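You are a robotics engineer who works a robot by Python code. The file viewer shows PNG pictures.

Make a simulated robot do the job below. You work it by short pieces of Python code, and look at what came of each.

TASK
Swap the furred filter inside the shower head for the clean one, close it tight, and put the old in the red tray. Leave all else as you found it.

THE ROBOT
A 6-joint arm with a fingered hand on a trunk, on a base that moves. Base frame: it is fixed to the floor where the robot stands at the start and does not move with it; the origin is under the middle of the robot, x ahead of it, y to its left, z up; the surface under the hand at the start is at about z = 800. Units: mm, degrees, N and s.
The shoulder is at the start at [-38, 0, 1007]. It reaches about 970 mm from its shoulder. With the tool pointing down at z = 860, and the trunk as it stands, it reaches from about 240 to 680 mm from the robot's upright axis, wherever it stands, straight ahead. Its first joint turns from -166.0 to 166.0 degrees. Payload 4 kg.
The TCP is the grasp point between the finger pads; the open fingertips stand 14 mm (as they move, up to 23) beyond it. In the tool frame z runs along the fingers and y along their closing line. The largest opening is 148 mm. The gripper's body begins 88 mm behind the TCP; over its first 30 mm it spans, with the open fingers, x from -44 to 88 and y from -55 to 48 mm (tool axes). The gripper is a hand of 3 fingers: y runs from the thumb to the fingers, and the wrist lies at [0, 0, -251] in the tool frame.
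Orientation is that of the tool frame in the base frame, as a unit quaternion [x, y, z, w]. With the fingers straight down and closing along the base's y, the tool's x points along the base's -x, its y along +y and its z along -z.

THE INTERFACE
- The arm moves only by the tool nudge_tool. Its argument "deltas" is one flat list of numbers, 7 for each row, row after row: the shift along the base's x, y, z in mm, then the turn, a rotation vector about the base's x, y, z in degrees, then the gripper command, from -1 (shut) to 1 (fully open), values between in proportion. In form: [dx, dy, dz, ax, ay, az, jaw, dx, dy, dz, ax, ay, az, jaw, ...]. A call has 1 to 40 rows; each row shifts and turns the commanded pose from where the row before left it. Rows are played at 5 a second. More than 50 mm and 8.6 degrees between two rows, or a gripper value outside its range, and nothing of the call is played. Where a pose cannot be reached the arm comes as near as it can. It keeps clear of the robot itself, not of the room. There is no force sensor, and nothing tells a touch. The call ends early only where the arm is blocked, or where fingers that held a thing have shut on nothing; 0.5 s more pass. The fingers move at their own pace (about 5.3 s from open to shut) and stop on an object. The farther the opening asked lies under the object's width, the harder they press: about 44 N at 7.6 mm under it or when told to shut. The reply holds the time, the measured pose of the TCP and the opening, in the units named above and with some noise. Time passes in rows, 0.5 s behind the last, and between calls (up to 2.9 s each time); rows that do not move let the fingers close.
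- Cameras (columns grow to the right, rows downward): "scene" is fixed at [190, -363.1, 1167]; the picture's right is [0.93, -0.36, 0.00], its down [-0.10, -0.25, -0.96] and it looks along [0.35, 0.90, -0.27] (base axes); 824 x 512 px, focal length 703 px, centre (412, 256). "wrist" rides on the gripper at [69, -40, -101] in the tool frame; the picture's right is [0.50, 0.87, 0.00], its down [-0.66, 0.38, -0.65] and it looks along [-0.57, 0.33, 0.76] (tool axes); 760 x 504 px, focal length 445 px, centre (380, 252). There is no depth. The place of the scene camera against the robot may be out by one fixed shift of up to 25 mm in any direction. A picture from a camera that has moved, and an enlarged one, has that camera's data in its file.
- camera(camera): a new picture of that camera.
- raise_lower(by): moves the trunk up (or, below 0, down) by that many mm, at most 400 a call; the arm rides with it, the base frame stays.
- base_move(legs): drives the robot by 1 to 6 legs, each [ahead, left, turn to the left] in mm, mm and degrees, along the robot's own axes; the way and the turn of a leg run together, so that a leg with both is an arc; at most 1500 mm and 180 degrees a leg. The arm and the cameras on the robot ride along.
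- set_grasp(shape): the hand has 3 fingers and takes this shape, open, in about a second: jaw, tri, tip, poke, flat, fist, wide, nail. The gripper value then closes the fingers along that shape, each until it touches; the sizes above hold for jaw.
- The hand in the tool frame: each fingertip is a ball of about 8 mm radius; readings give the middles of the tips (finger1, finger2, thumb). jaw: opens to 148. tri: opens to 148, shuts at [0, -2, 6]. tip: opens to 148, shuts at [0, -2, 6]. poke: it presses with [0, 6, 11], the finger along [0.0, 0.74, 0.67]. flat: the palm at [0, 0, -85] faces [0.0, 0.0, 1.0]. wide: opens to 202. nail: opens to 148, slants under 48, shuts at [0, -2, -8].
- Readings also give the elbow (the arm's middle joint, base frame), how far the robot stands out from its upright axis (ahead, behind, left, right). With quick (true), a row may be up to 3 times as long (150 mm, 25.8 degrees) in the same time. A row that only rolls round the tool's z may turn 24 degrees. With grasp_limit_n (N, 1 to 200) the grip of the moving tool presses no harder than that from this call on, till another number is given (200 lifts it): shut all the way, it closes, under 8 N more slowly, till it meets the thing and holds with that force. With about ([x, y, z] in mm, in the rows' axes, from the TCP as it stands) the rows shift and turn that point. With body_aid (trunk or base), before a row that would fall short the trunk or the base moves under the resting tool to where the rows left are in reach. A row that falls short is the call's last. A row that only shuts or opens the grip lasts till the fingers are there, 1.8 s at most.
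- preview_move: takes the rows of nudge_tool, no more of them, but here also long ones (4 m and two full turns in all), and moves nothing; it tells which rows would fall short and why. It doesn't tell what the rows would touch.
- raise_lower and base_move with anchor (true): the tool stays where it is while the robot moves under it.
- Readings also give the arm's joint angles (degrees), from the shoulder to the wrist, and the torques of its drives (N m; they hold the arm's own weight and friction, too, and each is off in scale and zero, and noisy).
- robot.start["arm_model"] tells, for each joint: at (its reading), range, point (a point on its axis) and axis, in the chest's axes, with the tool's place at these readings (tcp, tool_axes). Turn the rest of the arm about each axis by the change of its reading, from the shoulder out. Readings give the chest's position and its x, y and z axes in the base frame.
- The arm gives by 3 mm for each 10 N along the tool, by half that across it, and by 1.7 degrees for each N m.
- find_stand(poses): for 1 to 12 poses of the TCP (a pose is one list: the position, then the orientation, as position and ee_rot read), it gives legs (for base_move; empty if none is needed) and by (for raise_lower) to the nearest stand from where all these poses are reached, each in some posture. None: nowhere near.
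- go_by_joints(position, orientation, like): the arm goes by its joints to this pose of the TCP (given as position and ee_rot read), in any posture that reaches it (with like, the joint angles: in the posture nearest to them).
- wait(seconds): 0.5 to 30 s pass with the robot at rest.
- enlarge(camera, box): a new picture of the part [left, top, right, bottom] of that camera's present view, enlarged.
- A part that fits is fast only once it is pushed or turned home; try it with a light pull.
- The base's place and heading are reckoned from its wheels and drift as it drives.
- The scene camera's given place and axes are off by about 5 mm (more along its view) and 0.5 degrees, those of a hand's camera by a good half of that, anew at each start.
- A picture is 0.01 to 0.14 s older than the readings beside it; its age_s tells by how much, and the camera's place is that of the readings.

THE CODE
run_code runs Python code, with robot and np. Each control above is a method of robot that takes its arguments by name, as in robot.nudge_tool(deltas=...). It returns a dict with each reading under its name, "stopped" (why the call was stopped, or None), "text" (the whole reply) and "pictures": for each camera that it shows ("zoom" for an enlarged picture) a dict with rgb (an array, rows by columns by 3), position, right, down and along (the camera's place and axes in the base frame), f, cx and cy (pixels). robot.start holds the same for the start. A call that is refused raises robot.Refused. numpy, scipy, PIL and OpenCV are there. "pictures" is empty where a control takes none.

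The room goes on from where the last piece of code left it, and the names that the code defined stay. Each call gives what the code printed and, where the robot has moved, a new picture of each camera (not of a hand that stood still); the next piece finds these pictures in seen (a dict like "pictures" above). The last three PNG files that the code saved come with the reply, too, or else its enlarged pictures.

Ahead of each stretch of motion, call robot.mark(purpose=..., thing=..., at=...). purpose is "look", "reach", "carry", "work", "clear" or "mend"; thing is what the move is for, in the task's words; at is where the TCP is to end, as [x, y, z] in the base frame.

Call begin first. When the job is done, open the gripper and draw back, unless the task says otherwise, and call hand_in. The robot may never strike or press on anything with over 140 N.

Request:
begin()

```text
The code runs in /workdir/runs/start0.
time_s: 0.0
position: [365.5, 186.8, 1032.7]
ee_rot: [0.0, 1.0, 0.0, 0.001]
finger_gap: 147.9
shape: jaw
fingertips: [[70.3, 41.2, 6.6], [-70.7, 41.4, 6.6], [0.3, -82.4, 6.5]]
joint angles: [-28.6, 0.7, 0.0, 99.7, -5.7, 69.8, -59.9]
joint torques: [-1.88, -12.13, -0.49, -7.4, -0.09, 0.03, 0.0]
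elbow: [70.0, 18.2, 1367.1]
trunk travel left (down, up): [-157.0, 160.0]
robot x, y, heading: [-1.3, 2.2, 0.1]
stands out: [448.0, 315.0, 342.0, 260.0]
chest position: [-67.8, -0.7, 1013.8]
chest axes: [[0.9811, 0.0, -0.1936], [0.0, 1.0, 0.0], [0.1936, 0.0, 0.9811]]
at 0 s; pictures: scene, wrist
```

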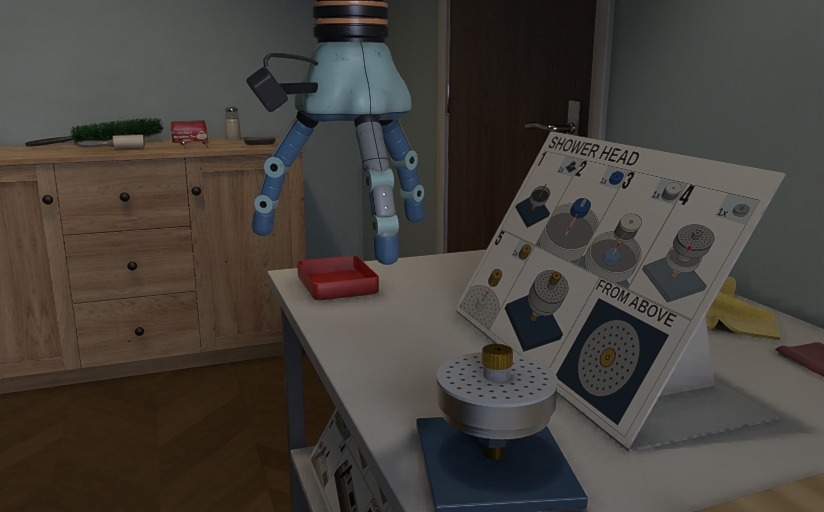

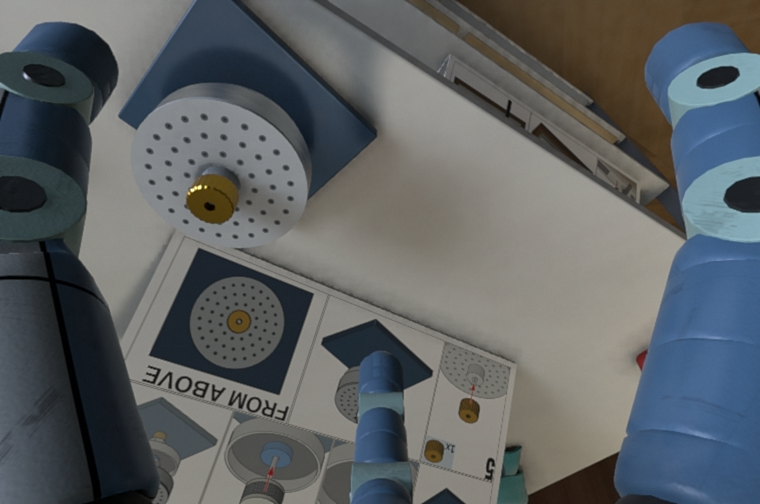

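```python
import json
from PIL import Image
print({k:v for k,v in robot.start.items() if k not in('pictures',)})
for k,p in robot.start['pictures'].items():
    print(k,{a:b for a,b in p.items() if a!='rgb'})
def save(p,name,gain=1.0,scale=1):
    a=p['rgb'] if isinstance(p,dict) else p
    a=np.clip(255*(a/255.)**(1/gain),0,255).astype(np.uint8)
    im=Image.fromarray(a)
    if scale!=1: im=im.resize((int(im.width*scale),int(im.height*scale)),Image.LANCZOS)
    im.save(name)
r=robot.enlarge(camera='scene',box=[490,130,790,316]);save(r['pictures']['zoom'],'a.png',1.5)
print({a:b for a,b in r['pictures']['zoom'].items() if a!='rgb'},r['pictures']['zoom']['rgb'].shape)
r=robot.enlarge(camera='scene',box=[440,220,740,440]);save(r['pictures']['zoom'],'b.png',1.5)
r=robot.enlarge(camera='scene',box=[390,330,620,512]);save(r['pictures']['zoom'],'c.png',1.5)
```

```text
{'stopped': None, 'text': 'time_s: 0.0\nposition: [365.5, 186.8, 1032.7]\nee_rot: [0.0, 1.0, 0.0, 0.001]\nfinger_gap: 147.9\nshape: jaw\nfingertips: [[70.3, 41.2, 6.6], [-70.7, 41.4, 6.6], [0.3, -82.4, 6.5]]\njoint angles: [-28.6, 0.7, 0.0, 99.7, -5.7, 69.8, -59.9]\njoint torques: [-1.88, -12.13, -0.49, -7.4, -0.09, 0.03, 0.0]\nelbow: [70.0, 18.2, 1367.1]\ntrunk travel left (down, up): [-157.0, 160.0]\nrobot x, y, heading: [-1.3, 2.2, 0.1]\nstands out: [448.0, 315.0, 342.0, 260.0]\nchest position: [-67.8, -0.7, 1013.8]\nchest axes: [[0.9811, 0.0, -0.1936], [0.0, 1.0, 0.0], [0.1936, 0.0, 0.9811]]', 'time_s': 0.0, 'position': [365.5, 186.8, 1032.7], 'ee_rot': [0.0, 1.0, 0.0, 0.001], 'finger_gap': 147.9, 'shape': 'jaw', 'fingertips': [[70.3, 41.2, 6.6], [-70.7, 41.4, 6.6], [0.3, -82.4, 6.5]], 'joint angles': [-28.6, 0.7, 0.0, 99.7, -5.7, 69.8, -59.9], 'joint torques': [-1.88, -12.13, -0.49, -7.4, -0.09, 0.03, 0.0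], 'elbow': [70.0, 18.2, 1367.1], 'trunk travel left (down, up)': [-157.0, 160.0], 'robot x, y, heading': [-1.3, 2.2, 0.1], 'stands out': [448.0, 315.0, 342.0, 260.0], 'chest position': [-67.8, -0.7, 1013.8], 'chest axes': [[0.9811, 0.0, -0.1936], [0.0, 1.0, 0.0], [0.1936, 0.0, 0.9811]], 'arm_model': {'at': [-28.64, 0.74, 0.0, 99.69, -5.68, 69.82, -59.85], 'range': [[-164.0, 164.0], [-84.0, 118.0], [0.0, 0.0], [2.0, 147.0], [-164.0, 164.0], [-115.0, 115.0], [-172.0, 172.0]], 'point': [[30.0, 0.0, -167.5], [30.0, 0.0, 0.0], [31.3, 0.7, 112.3], [67.6, 20.6, 373.9], [169.1, 76.0, 391.2], [372.0, 186.8, 348.7], [385.5, 186.8, 280.0]], 'axis': [[0.0, 0.0, -1.0], [-0.4793, 0.8776, 0.0], [0.0, 0.0, 0.0], [-0.4793, 0.8776, 0.0], [0.8631, 0.4714, -0.181], [-0.4927, 0.8647, -0.0974], [0.1938, 0.0, -0.981]], 'slides': [False, False, False, False, False, False, False], 'tcp': [420.6, 186.8, 102.8], 'tool_axes': [[-0.981, 0.0, -0.1938], [0.0, 1.0, 0.0], [0.1938, 0.0, -0.981]]}}
scene {'position': array([ 190. , -363.1, 1167. ]), 'right': array([ 0.9318, -0.363 ,  0.    ]), 'down': array([-0.0965, -0.2478, -0.964 ]), 'along': array([ 0.3499,  0.8982, -0.2659]), 'f': 703.4, 'cx': 412.0, 'cy': 256.0, 'age_s': 0.04}
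wrist {'position': array([ 297.1,  148.8, 1133.6]), 'right': array([-4.996e-01,  8.662e-01,  4.000e-04]), 'down': array([0.6559, 0.378 , 0.6534]), 'along': array([ 0.5658,  0.3267, -0.7571]), 'f': 445.2, 'cx': 380.0, 'cy': 252.0, 'age_s': 0.027}
{'position': array([ 190. , -363.1, 1167. ]), 'right': array([ 0.9318, -0.363 ,  0.    ]), 'down': array([-0.0965, -0.2478, -0.964 ]), 'along': array([ 0.3499,  0.8982, -0.2659]), 'f': 1931.9, 'cx': -214.2, 'cy': 346.6, 'age_s': 0.04} (512, 824, 3)
at 0 s; pictures: a.png, b.png, c.png
```

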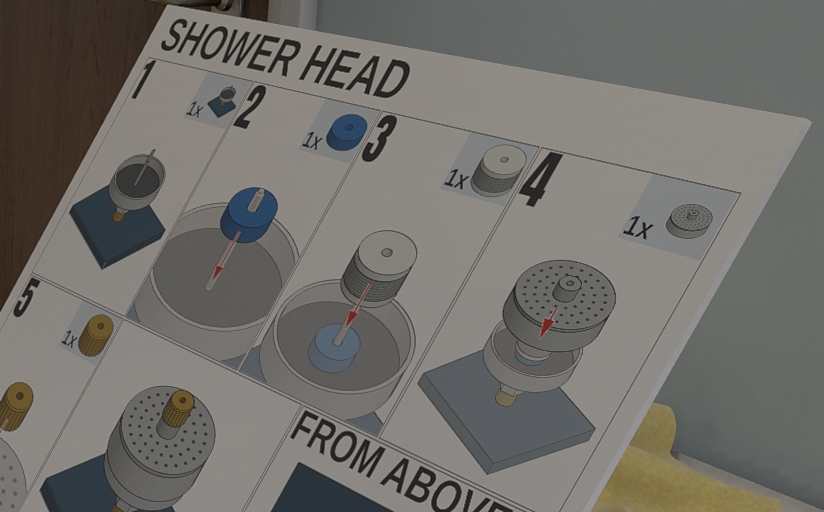

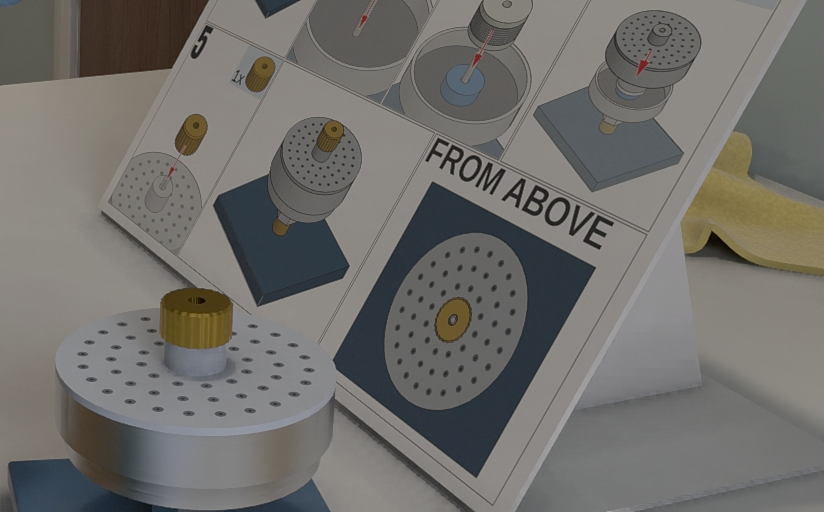

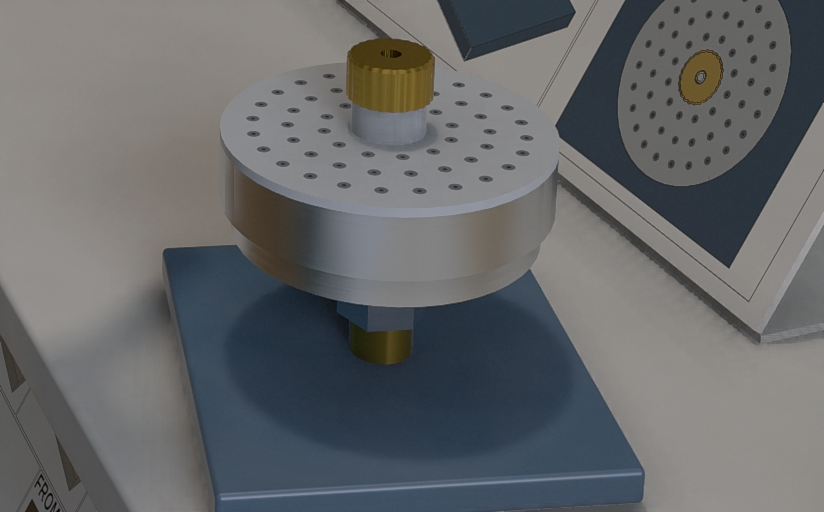

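```python
r=robot.camera(camera='scene');S0=r['pictures']['scene'];save(S0,'a.png',1.7,2)
r=robot.camera(camera='wrist');W0=r['pictures']['wrist'];save(W0,'b.png',1.5,2)
r=robot.enlarge(camera='scene',box=[260,220,440,332]);save(r['pictures']['zoom'],'c.png',1.5)
```

```text
at 0 s; pictures: a.png, b.png, c.png
```

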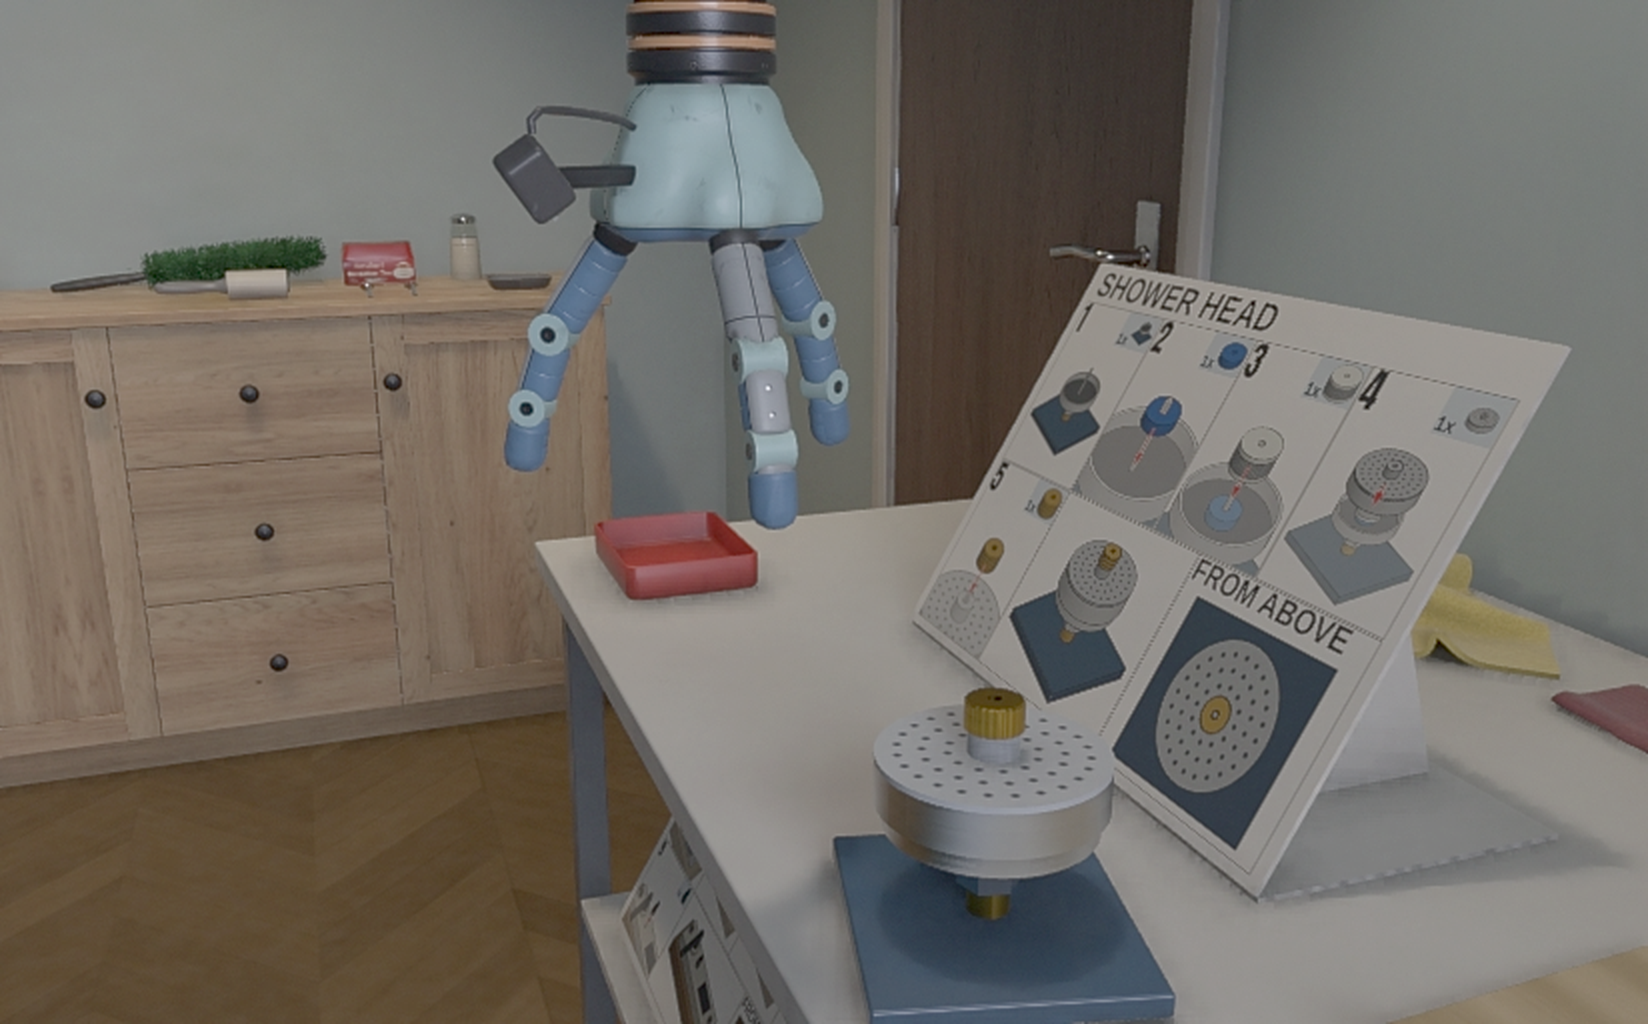

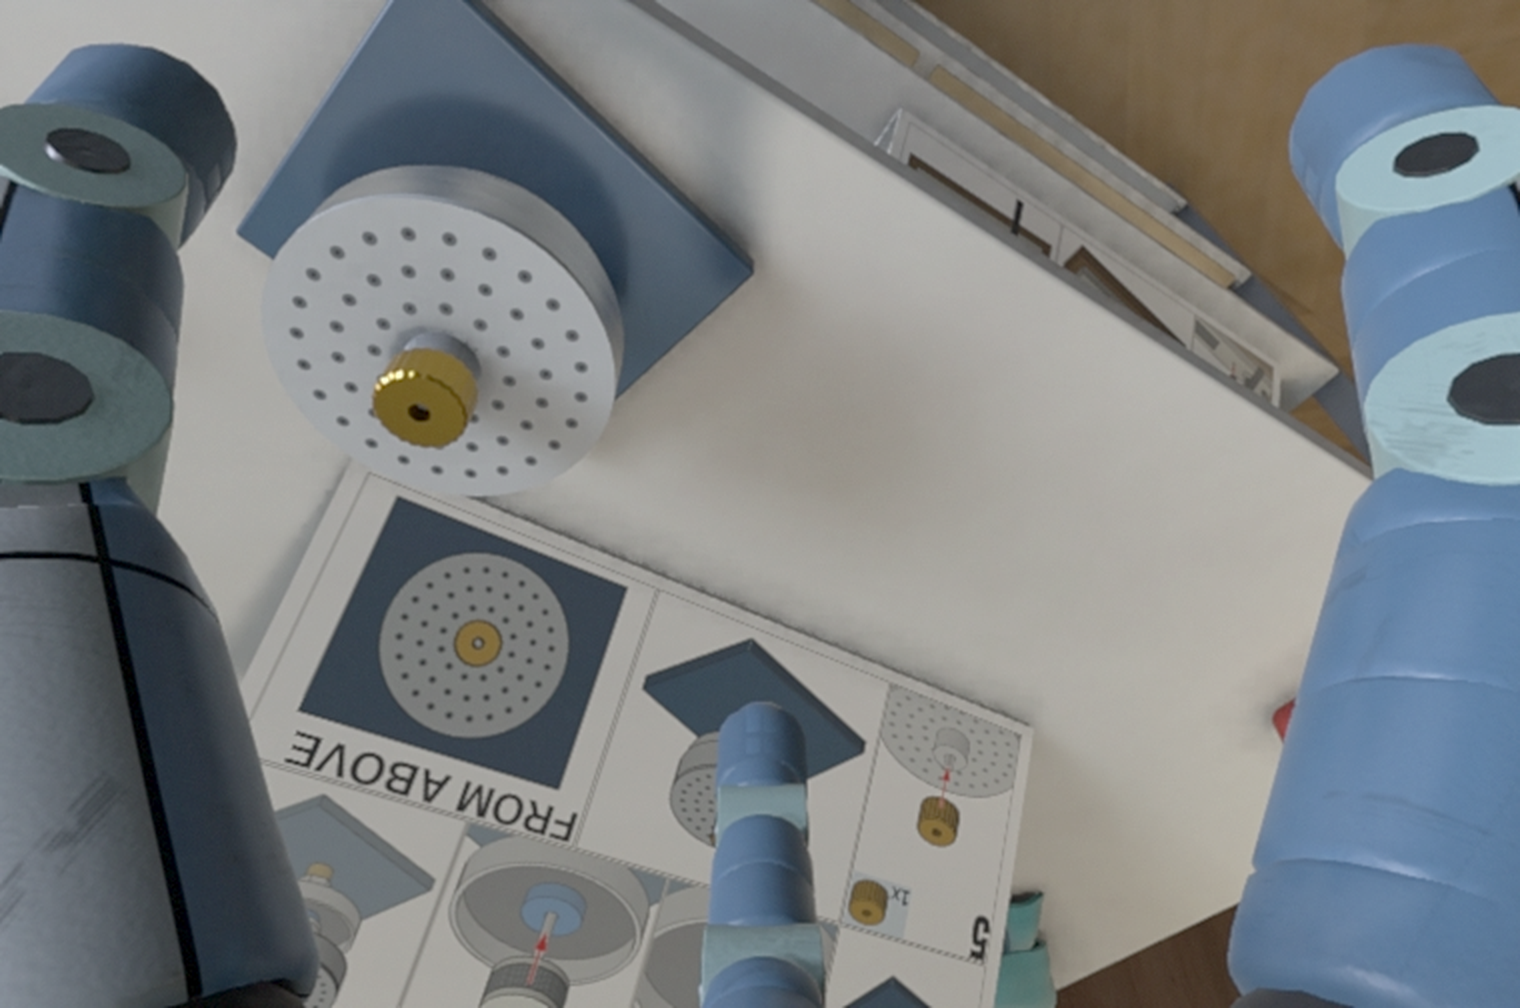

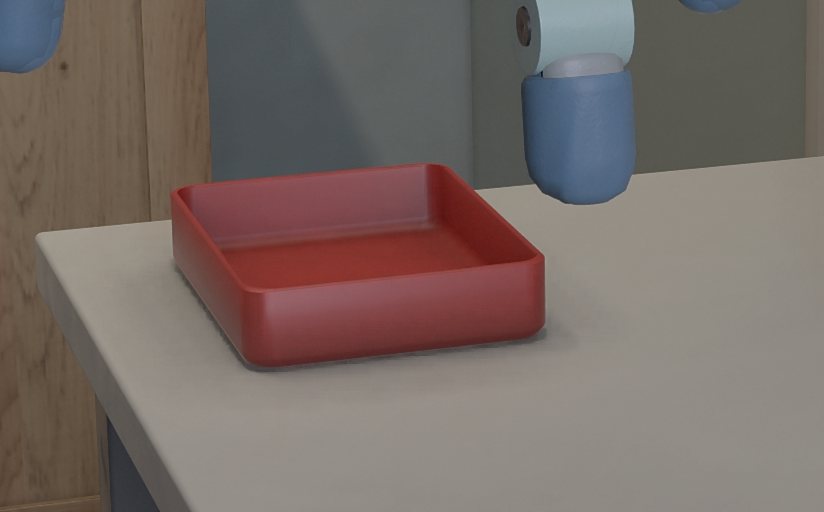

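```python
from scipy.spatial.transform import Rotation as Rot
np.set_printoptions(precision=1,suppress=True)
def ray(p,u,v):
    d=p['along']+p['right']*(u-p['cx'])/p['f']+p['down']*(v-p['cy'])/p['f']
    return np.array(p['position'],float),d/np.linalg.norm(d)
def onz(p,u,v,z):
    o,d=ray(p,u,v);return o+d*(z-o[2])/d[2]
def tri(*obs):
    A=np.zeros((3,3));b=np.zeros(3);R=[]
    for p,u,v in obs:
        o,d=ray(p,u,v);M=np.eye(3)-np.outer(d,d);A+=M;b+=M@o;R.append((o,M))
    x=np.linalg.solve(A,b);return x,[round(float(np.linalg.norm(M@(x-o))),1) for o,M in R]
def proj(p,X):
    d=np.array(X,float)-p['position'];z=d@p['along']
    return np.stack([p['cx']+p['f']*(d@p['right'])/z,p['cy']+p['f']*(d@p['down'])/z],-1)
print('nut top',tri((S0,497.5,349),(W0,210,206)))
print('base far-left corner',tri((S0,417,419),(W0,376,134)))
print('card BL',tri((S0,457,311),(W0,516,363)))
print('card BR',tri((S0,629,447),(W0,176,231)))
for n,(u,v) in dict(tablecorner=(268,271),edge=(405,511),tray1=(315,298),tray2=(378,292),wood1=(712,511),wood2=(823,474),cardfoot=(778,418),base1=(433,504),base2=(586,497)).items():
    print(n,onz(S0,u,v,800))
print('edge',onz(W0,315,5,800),onz(W0,683,240,800))
T=np.array(robot.start['position']);R=Rot.from_quat(robot.start['ee_rot'])
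for t in robot.start['fingertips']:
    print(proj(S0,T+R.apply(t)),proj(W0,T+R.apply(t)))
r=robot.enlarge(camera='scene',box=[624,388,824,512]);save(r['pictures']['zoom'],'a.png',1.5)
r=robot.enlarge(camera='wrist',box=[100,60,400,260]);save(r['pictures']['zoom'],'b.png',1.3)
r=robot.enlarge(camera='scene',box=[260,380,460,512]);save(r['pictures']['zoom'],'c.png',1.8)
```

```text
nut top (array([466.5, 138.3, 927.9]), [1.8, 1.8])
base far-left corner (array([425.3, 221.2, 826.6]), [2.4, 2.4])
card BL (array([601.8, 511.9, 818.5]), [0.9, 0.9])
card BR (array([598.1, 114.1, 818.7]), [3.1, 3.1])
tablecorner [391.3 876.1 800. ]
edge [372.3 121.2 800. ]
tray1 [434.7 696.  800. ]
tray2 [539.2 688.2 800. ]
wood1 [614.8  26.7 800. ]
wood2 [751.8  32.9 800. ]
cardfoot [801.2 127.5 800. ]
base1 [398.2 121.6 800. ]
base2 [526.9  82.3 800. ]
edge [379. 146. 800.] [386.7 539.1 800. ]
[276.6 232. ] [671.1  77.6]
[427.9 218.8] [378.2 374.4]
[403.3 260. ] [73.5 73.3]
at 0 s; pictures: a.png, b.png, c.png
```

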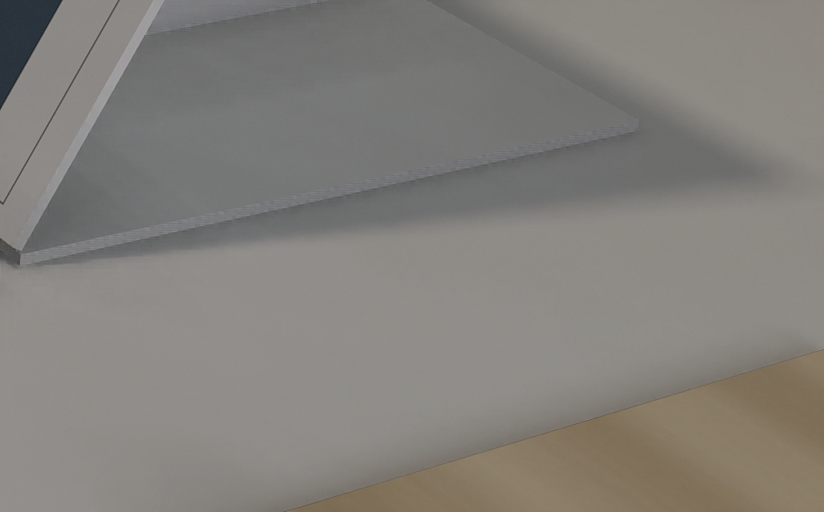

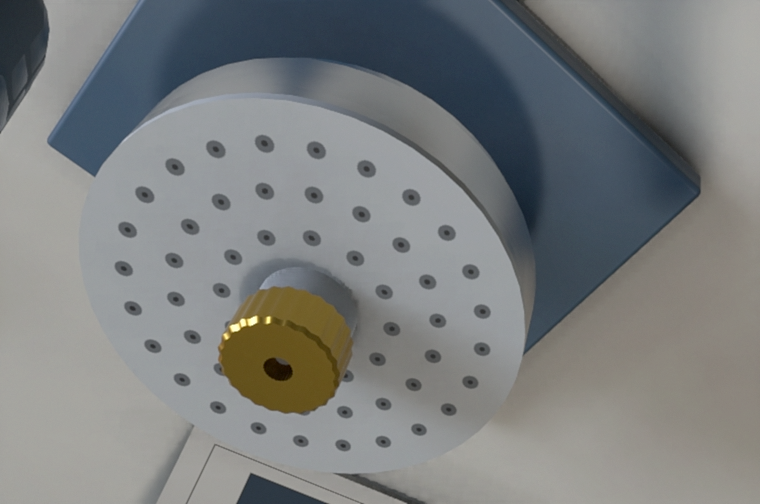

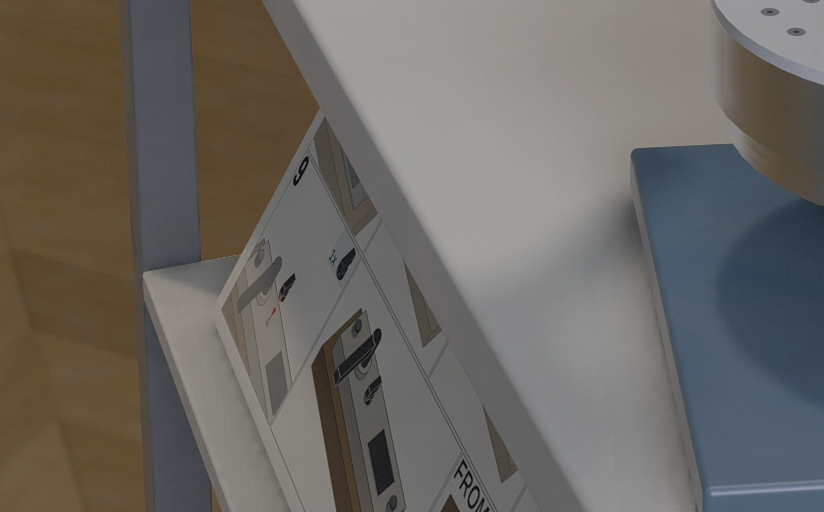

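```python
r=robot.camera(camera='wrist');print({k:v for k,v in r.items() if k not in('pictures',)})
def Rdown(yaw): return Rot.from_euler('z',yaw,degrees=True)*Rot.from_quat([0,1,0,0])
for yaw in (-200,-215,-230,100,115,130):
    r=robot.preview_move(deltas=[105,-50,-112,0,0,yaw,0]);print(yaw,r['text'])
r=robot.enlarge(camera='scene',box=[230,140,440,270]);save(r['pictures']['zoom'],'a.png',1.5,2);Z0=r['pictures']['zoom']
for t in robot.start['fingertips']:
    print(2*proj(Z0,T+R.apply(t)))
r=robot.enlarge(camera='scene',box=[425,330,565,417]);save(r['pictures']['zoom'],'b.png',1.5,2);ZS0=r['pictures']['zoom']
r=robot.enlarge(camera='wrist',box=[90,75,360,254]);save(r['pictures']['zoom'],'c.png',1.2,2);ZW0=r['pictures']['zoom']
```

```text
{'stopped': None, 'text': 'taken', 'taken': ''}
-200 every row is in reach
fingertips at the last pose, as now bent (base frame): [[523.0, 74.0, 915.0], [389.0, 123.0, 915.0], [498.0, 214.0, 915.0]]
-215 every row is in reach
fingertips at the last pose, as now bent (base frame): [[505.0, 62.0, 915.0], [388.0, 144.0, 915.0], [517.0, 204.0, 915.0]]
-230 every row is in reach
fingertips at the last pose, as now bent (base frame): [[484.0, 56.0, 915.0], [393.0, 165.0, 915.0], [533.0, 189.0, 915.0]]
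100 every row is in reach
fingertips at the last pose, as now bent (base frame): [[442.0, 60.0, 915.0], [417.0, 200.0, 915.0], [551.0, 151.0, 915.0]]
115 would fall short: row 1 (row 1: joint 6 at its end (1 is at the shoulder); short by 18.0 mm and 13.0 degrees; another posture of the arm reaches the last pose; with body_aid the robot looks for a place from which the rows are in reach)
fingertips at the last pose, as now bent (base frame): [[463.0, 55.0, 915.0], [403.0, 184.0, 915.0], [544.0, 171.0, 915.0]]
130 would fall short: row 1 (row 1: joint 6 at its end (1 is at the shoulder); short by 33.0 mm and 26.0 degrees; another posture of the arm reaches the last pose; with body_aid the robot looks for a place from which the rows are in reach)
fingertips at the last pose, as now bent (base frame): [[484.0, 56.0, 915.0], [393.0, 165.0, 915.0], [533.0, 189.0, 915.0]]
[365.5 723.7]
[1552.8  620.6]
[1359.7  943.9]
at 0 s; pictures: scene, wrist, a.png, b.png, c.png
```

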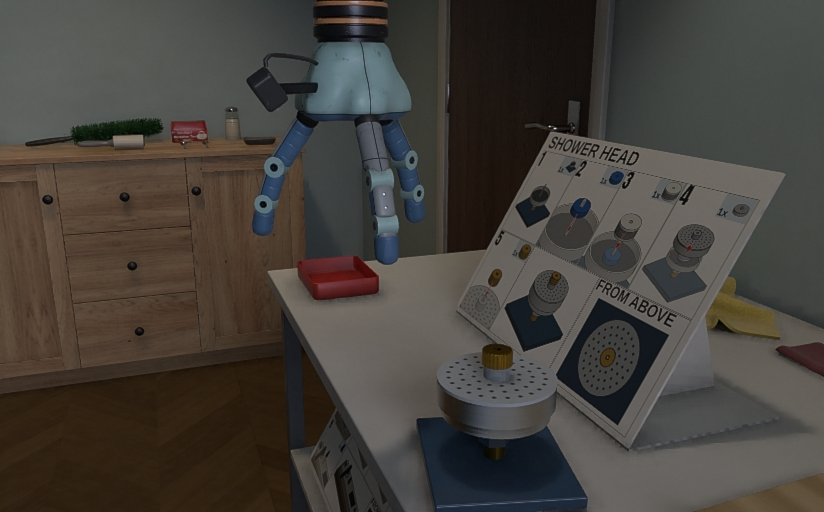

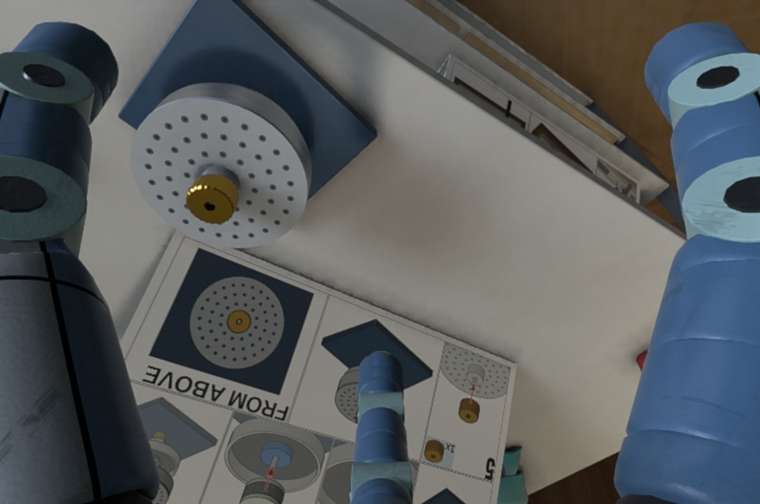

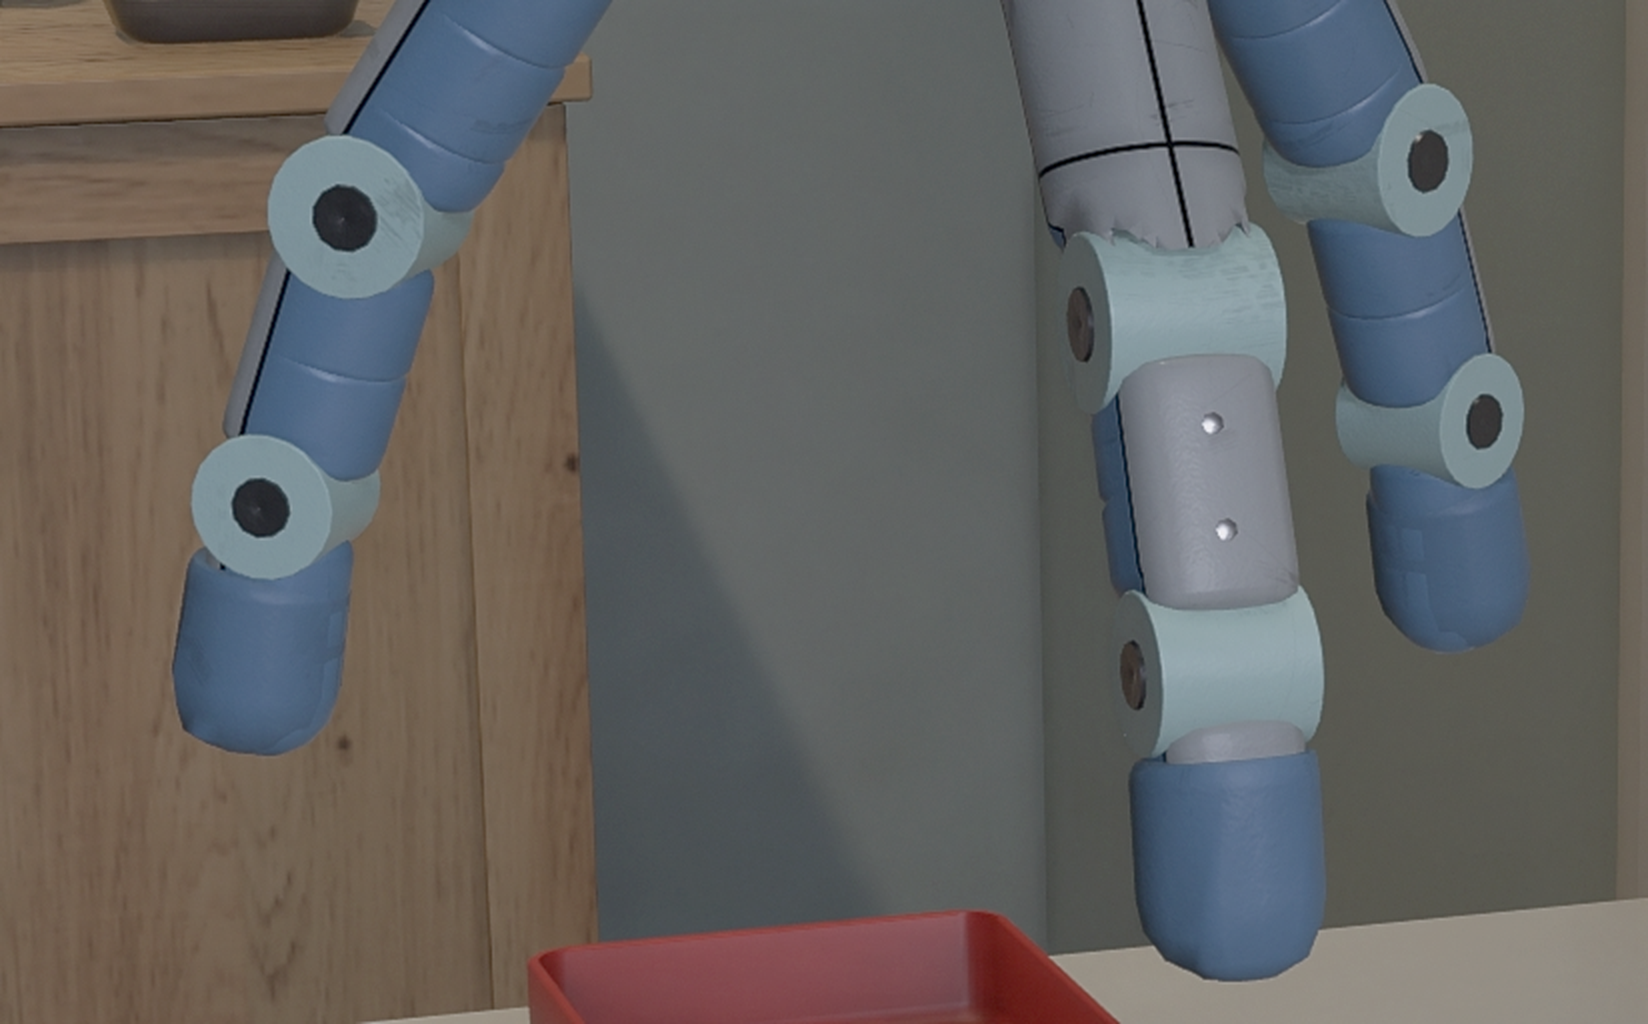

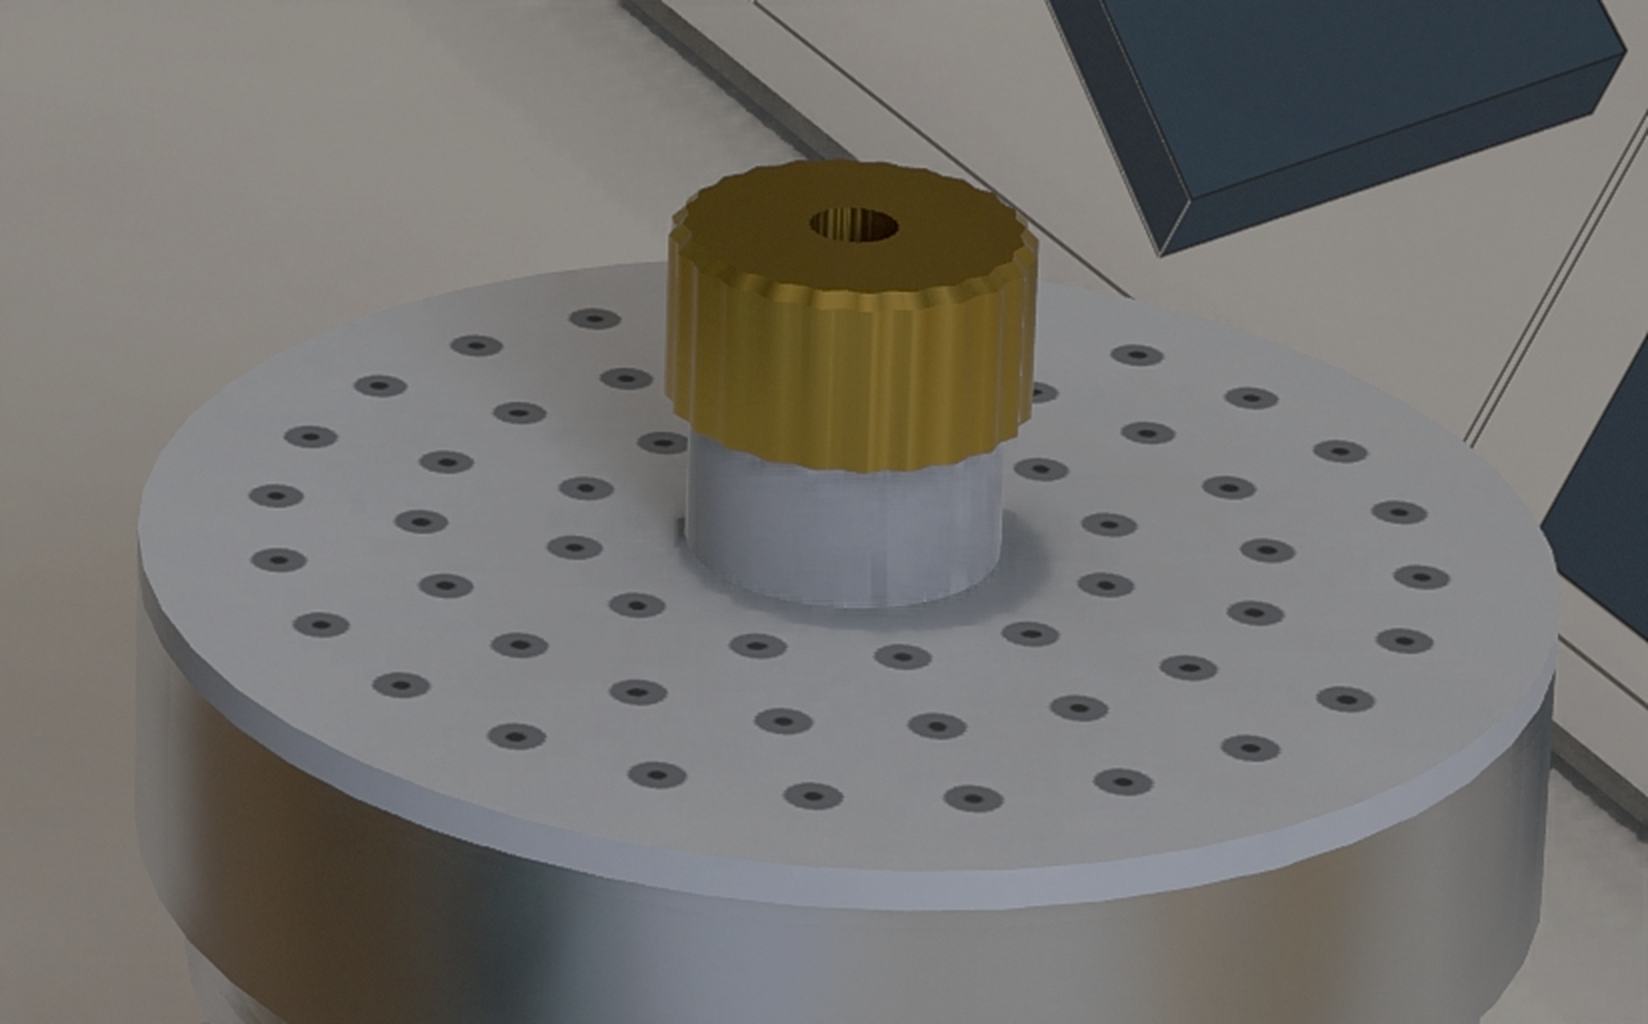

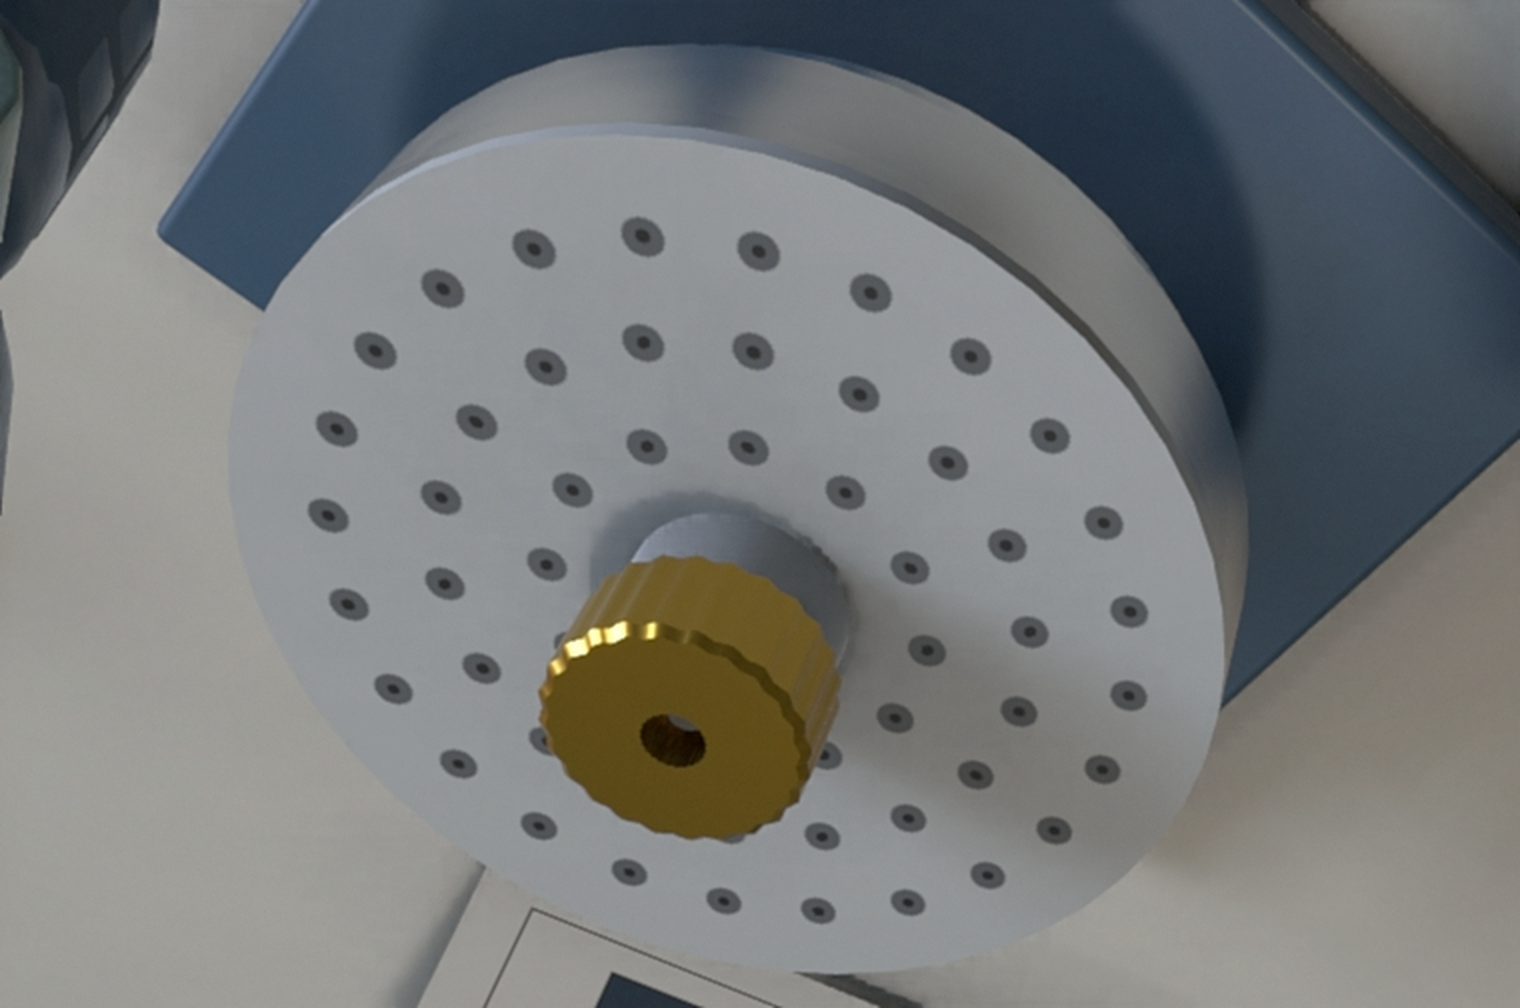

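```python
cmdP=np.array(robot.start['position'],float);cmdYaw=0.0;cmdJaw=1.0
LOG=[]
def jaw(gap): return float(np.clip(gap/148*2-1,-1,1))
def info(r):
    T=np.array(r['position']);R=Rot.from_quat(r['ee_rot'])
    e=(R*Rdown(cmdYaw).inv()).as_rotvec(degrees=True)
    tips=np.array(r['fingertips'])
    print('t',r['time_s'],'stop',r['stopped'],'| cmd',cmdP,round(cmdYaw,1),'| pos',T,'roterr',np.round(e,2).tolist(),'gap',r['finger_gap'])
    print('   tips',tips.tolist(),'centre',T+R.apply(tips.mean(0)))
    print('   q',r['joint angles'],'tau',r['joint torques'])
def send(rows,quiet=False,**kw):
    global cmdP,cmdYaw,cmdJaw,last
    rows=np.array(rows,float).reshape(-1,7)
    r=robot.nudge_tool(deltas=[float(x) for x in rows.ravel()],**kw)
    cmdP=cmdP+rows[:,:3].sum(0);cmdYaw+=rows[:,5].sum();cmdJaw=rows[-1,6]
    last=r;LOG.append(dict(cmdP=cmdP.copy(),cmdYaw=cmdYaw,r=r))
    if not quiet: info(r)
    if r['stopped']: print(r['text'])
    return r
def ease(n,ramp=2):
    w=np.array([min(1,(i+1)/(ramp+1),(n-i)/(ramp+1)) for i in range(n)]);return w/w.sum()
def line(P=None,yaw=None,gap=None,v=30,w=8.4,n=None,P0=None,yaw0=None,j0=None):
    P0=cmdP if P0 is None else np.array(P0,float);yaw0=cmdYaw if yaw0 is None else yaw0;j0=cmdJaw if j0 is None else j0
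    d=(np.array(P,float)-P0) if P is not None else np.zeros(3);a=(yaw-yaw0) if yaw is not None else 0
    j=j0 if gap is None else jaw(gap)
    if n is None:
        n=1
        while ease(n).max()*np.linalg.norm(d)>v or ease(n).max()*abs(a)>w: n+=1
    return [[*(d*k),0,0,a*k,j] for k in ease(n)]
def zoom(cam,box): return robot.enlarge(camera=cam,box=[int(round(b)) for b in box])['pictures']['zoom']
robot.mark(purpose='reach',thing='brass nut of the shower head',at=[472,135,925])
r=send(line([455,135,1025],-110))
print(r['pictures'].keys())
W1=robot.camera(camera='wrist')['pictures']['wrist'];save(W1,'a.png',1.3,2);R1=r
```

```text
t 3.6 stop None | cmd [ 455.  135. 1025.] -110.0 | pos [ 454.   135.7 1024.4] roterr [0.03, 0.16, -0.11] gap 147.9
   tips [[70.3, 41.2, 6.6], [-70.7, 41.4, 6.6], [0.3, -82.4, 6.5]] centre [ 454.   135.6 1017.8]
   q [-17.3, 10.4, 0.0, 86.4, -3.4, 72.7, 38.1] tau [-1.6, -15.31, -0.72, -7.38, -0.1, -0.05, -0.03]
dict_keys([])
at 4 s; pictures: scene, wrist, a.png
```

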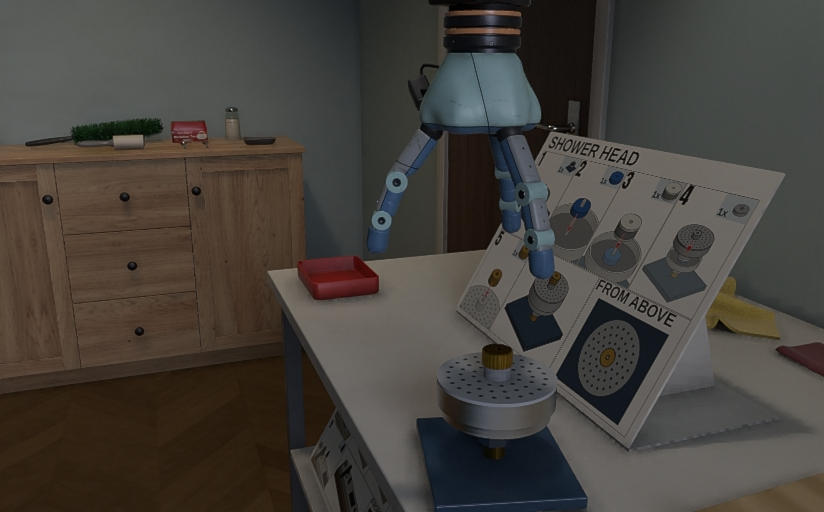

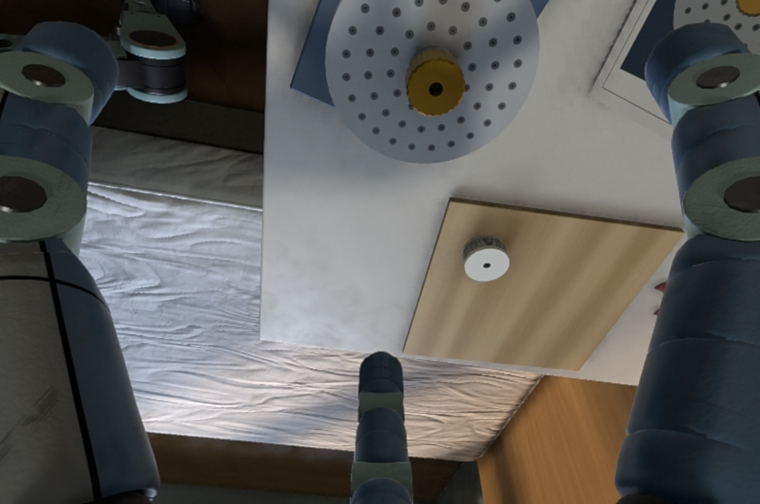

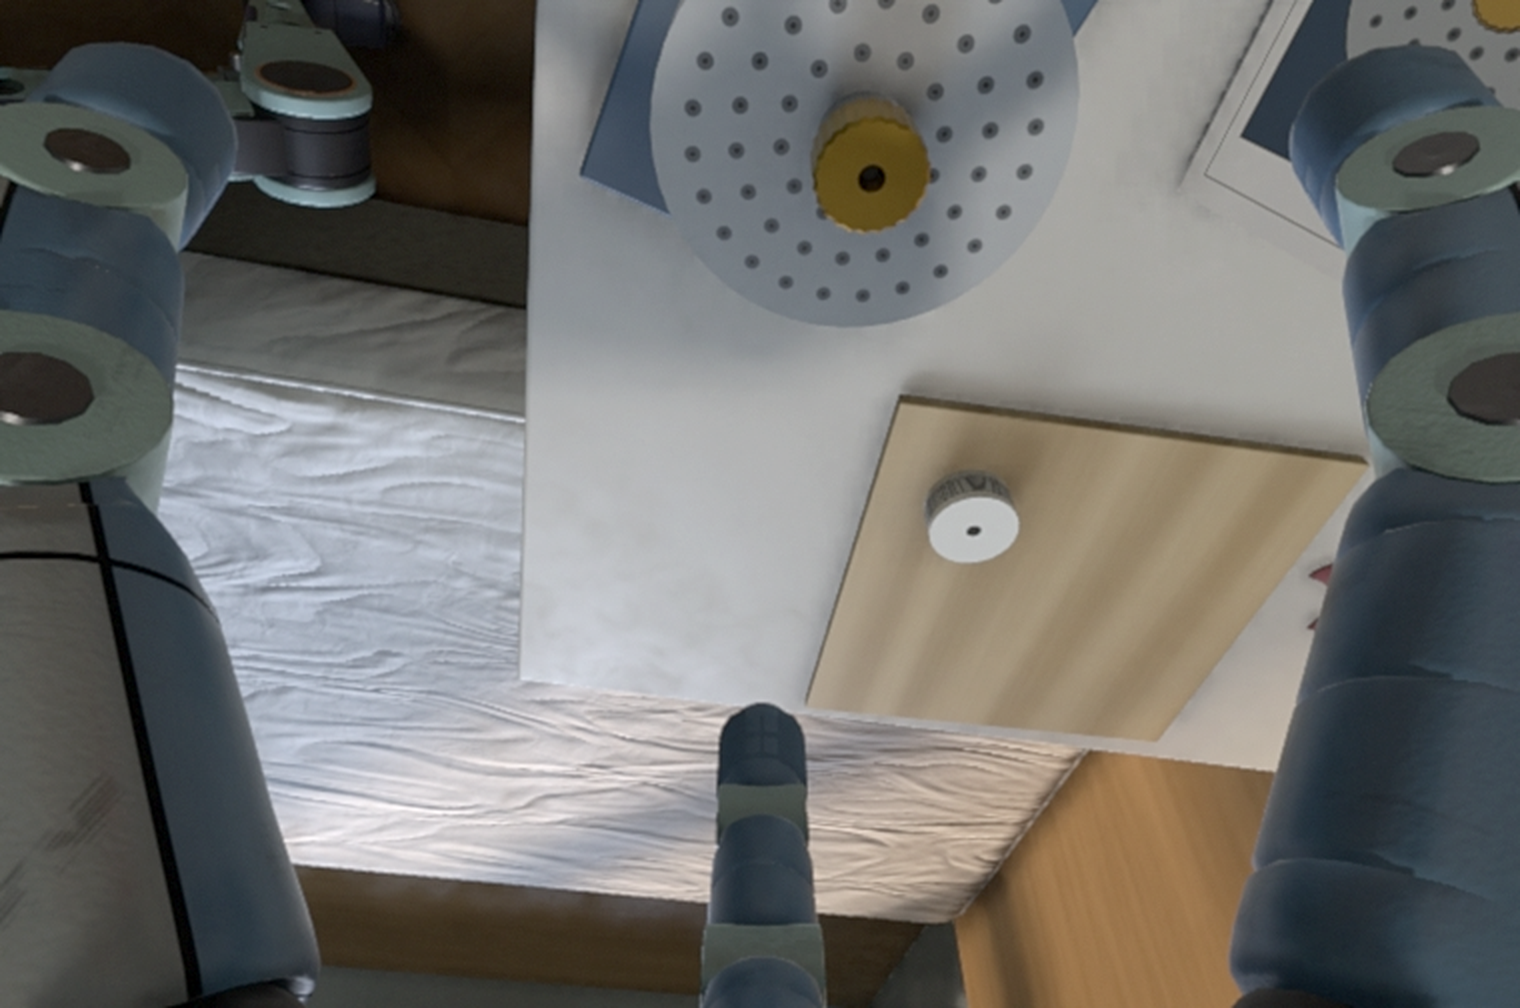

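```python
ZW1=zoom('wrist',[300,0,570,179]);save(ZW1,'a.png',1.3,2)
ZF1=zoom('wrist',[423,217,550,301]);save(ZF1,'b.png',1.1,1)
Z1=zoom('scene',[355,155,565,285]);save(Z1,'c.png',1.5,2)
print(tri((ZW0,673/2,740/2),(W1,871/2,178/2)))
for z in (830,845,860): print(onz(W1,486.5,265,z))
for uv in [(451,200),(683,231),(578,370),(403,351),(261,340)]: print(onz(W1,*uv,815))
def camtool(p,r):
    T=np.array(r['position']);R=Rot.from_quat(r['ee_rot']).inv()
    return R.apply(p['position']-T),np.round(R.apply([p['right'],p['down'],p['along']]),4).tolist()
print(camtool(ZW0,robot.start),camtool(ZW1,R1),camtool(W1,R1),sep='\n')
print(ZW1['position'],W1['position'],ZF1['position'])
```

```text
(array([481.2, 137.9, 912.9]), [0.9, 0.9])
[581.6 -37.1 830. ]
[574.5 -24.4 845. ]
[567.4 -11.6 860. ]
[535.4  15.8 815. ]
[746.6  19.7 815. ]
[ 752.  -193.8  815. ]
[ 538.4 -194.2  815. ]
[ 378.3 -202.4  815. ]
(array([  68.2,  -38. , -101. ]), [[0.4996, 0.8662, -0.0014], [-0.6572, 0.378, -0.6521], [-0.5643, 0.3267, 0.7582]])
(array([  68.9,  -39.2, -101.5]), [[0.5004, 0.8658, 0.0001], [-0.6542, 0.3783, -0.6549], [-0.5671, 0.3277, 0.7557]])
(array([  68.9,  -39.2, -101.5]), [[0.5004, 0.8658, 0.0001], [-0.6542, 0.3783, -0.6549], [-0.5671, 0.3277, 0.7557]])
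[ 441.2  213.8 1126. ] [ 441.2  213.8 1126. ] [ 441.2  213.8 1126. ]
at 4 s; pictures: a.png, b.png, c.png
```

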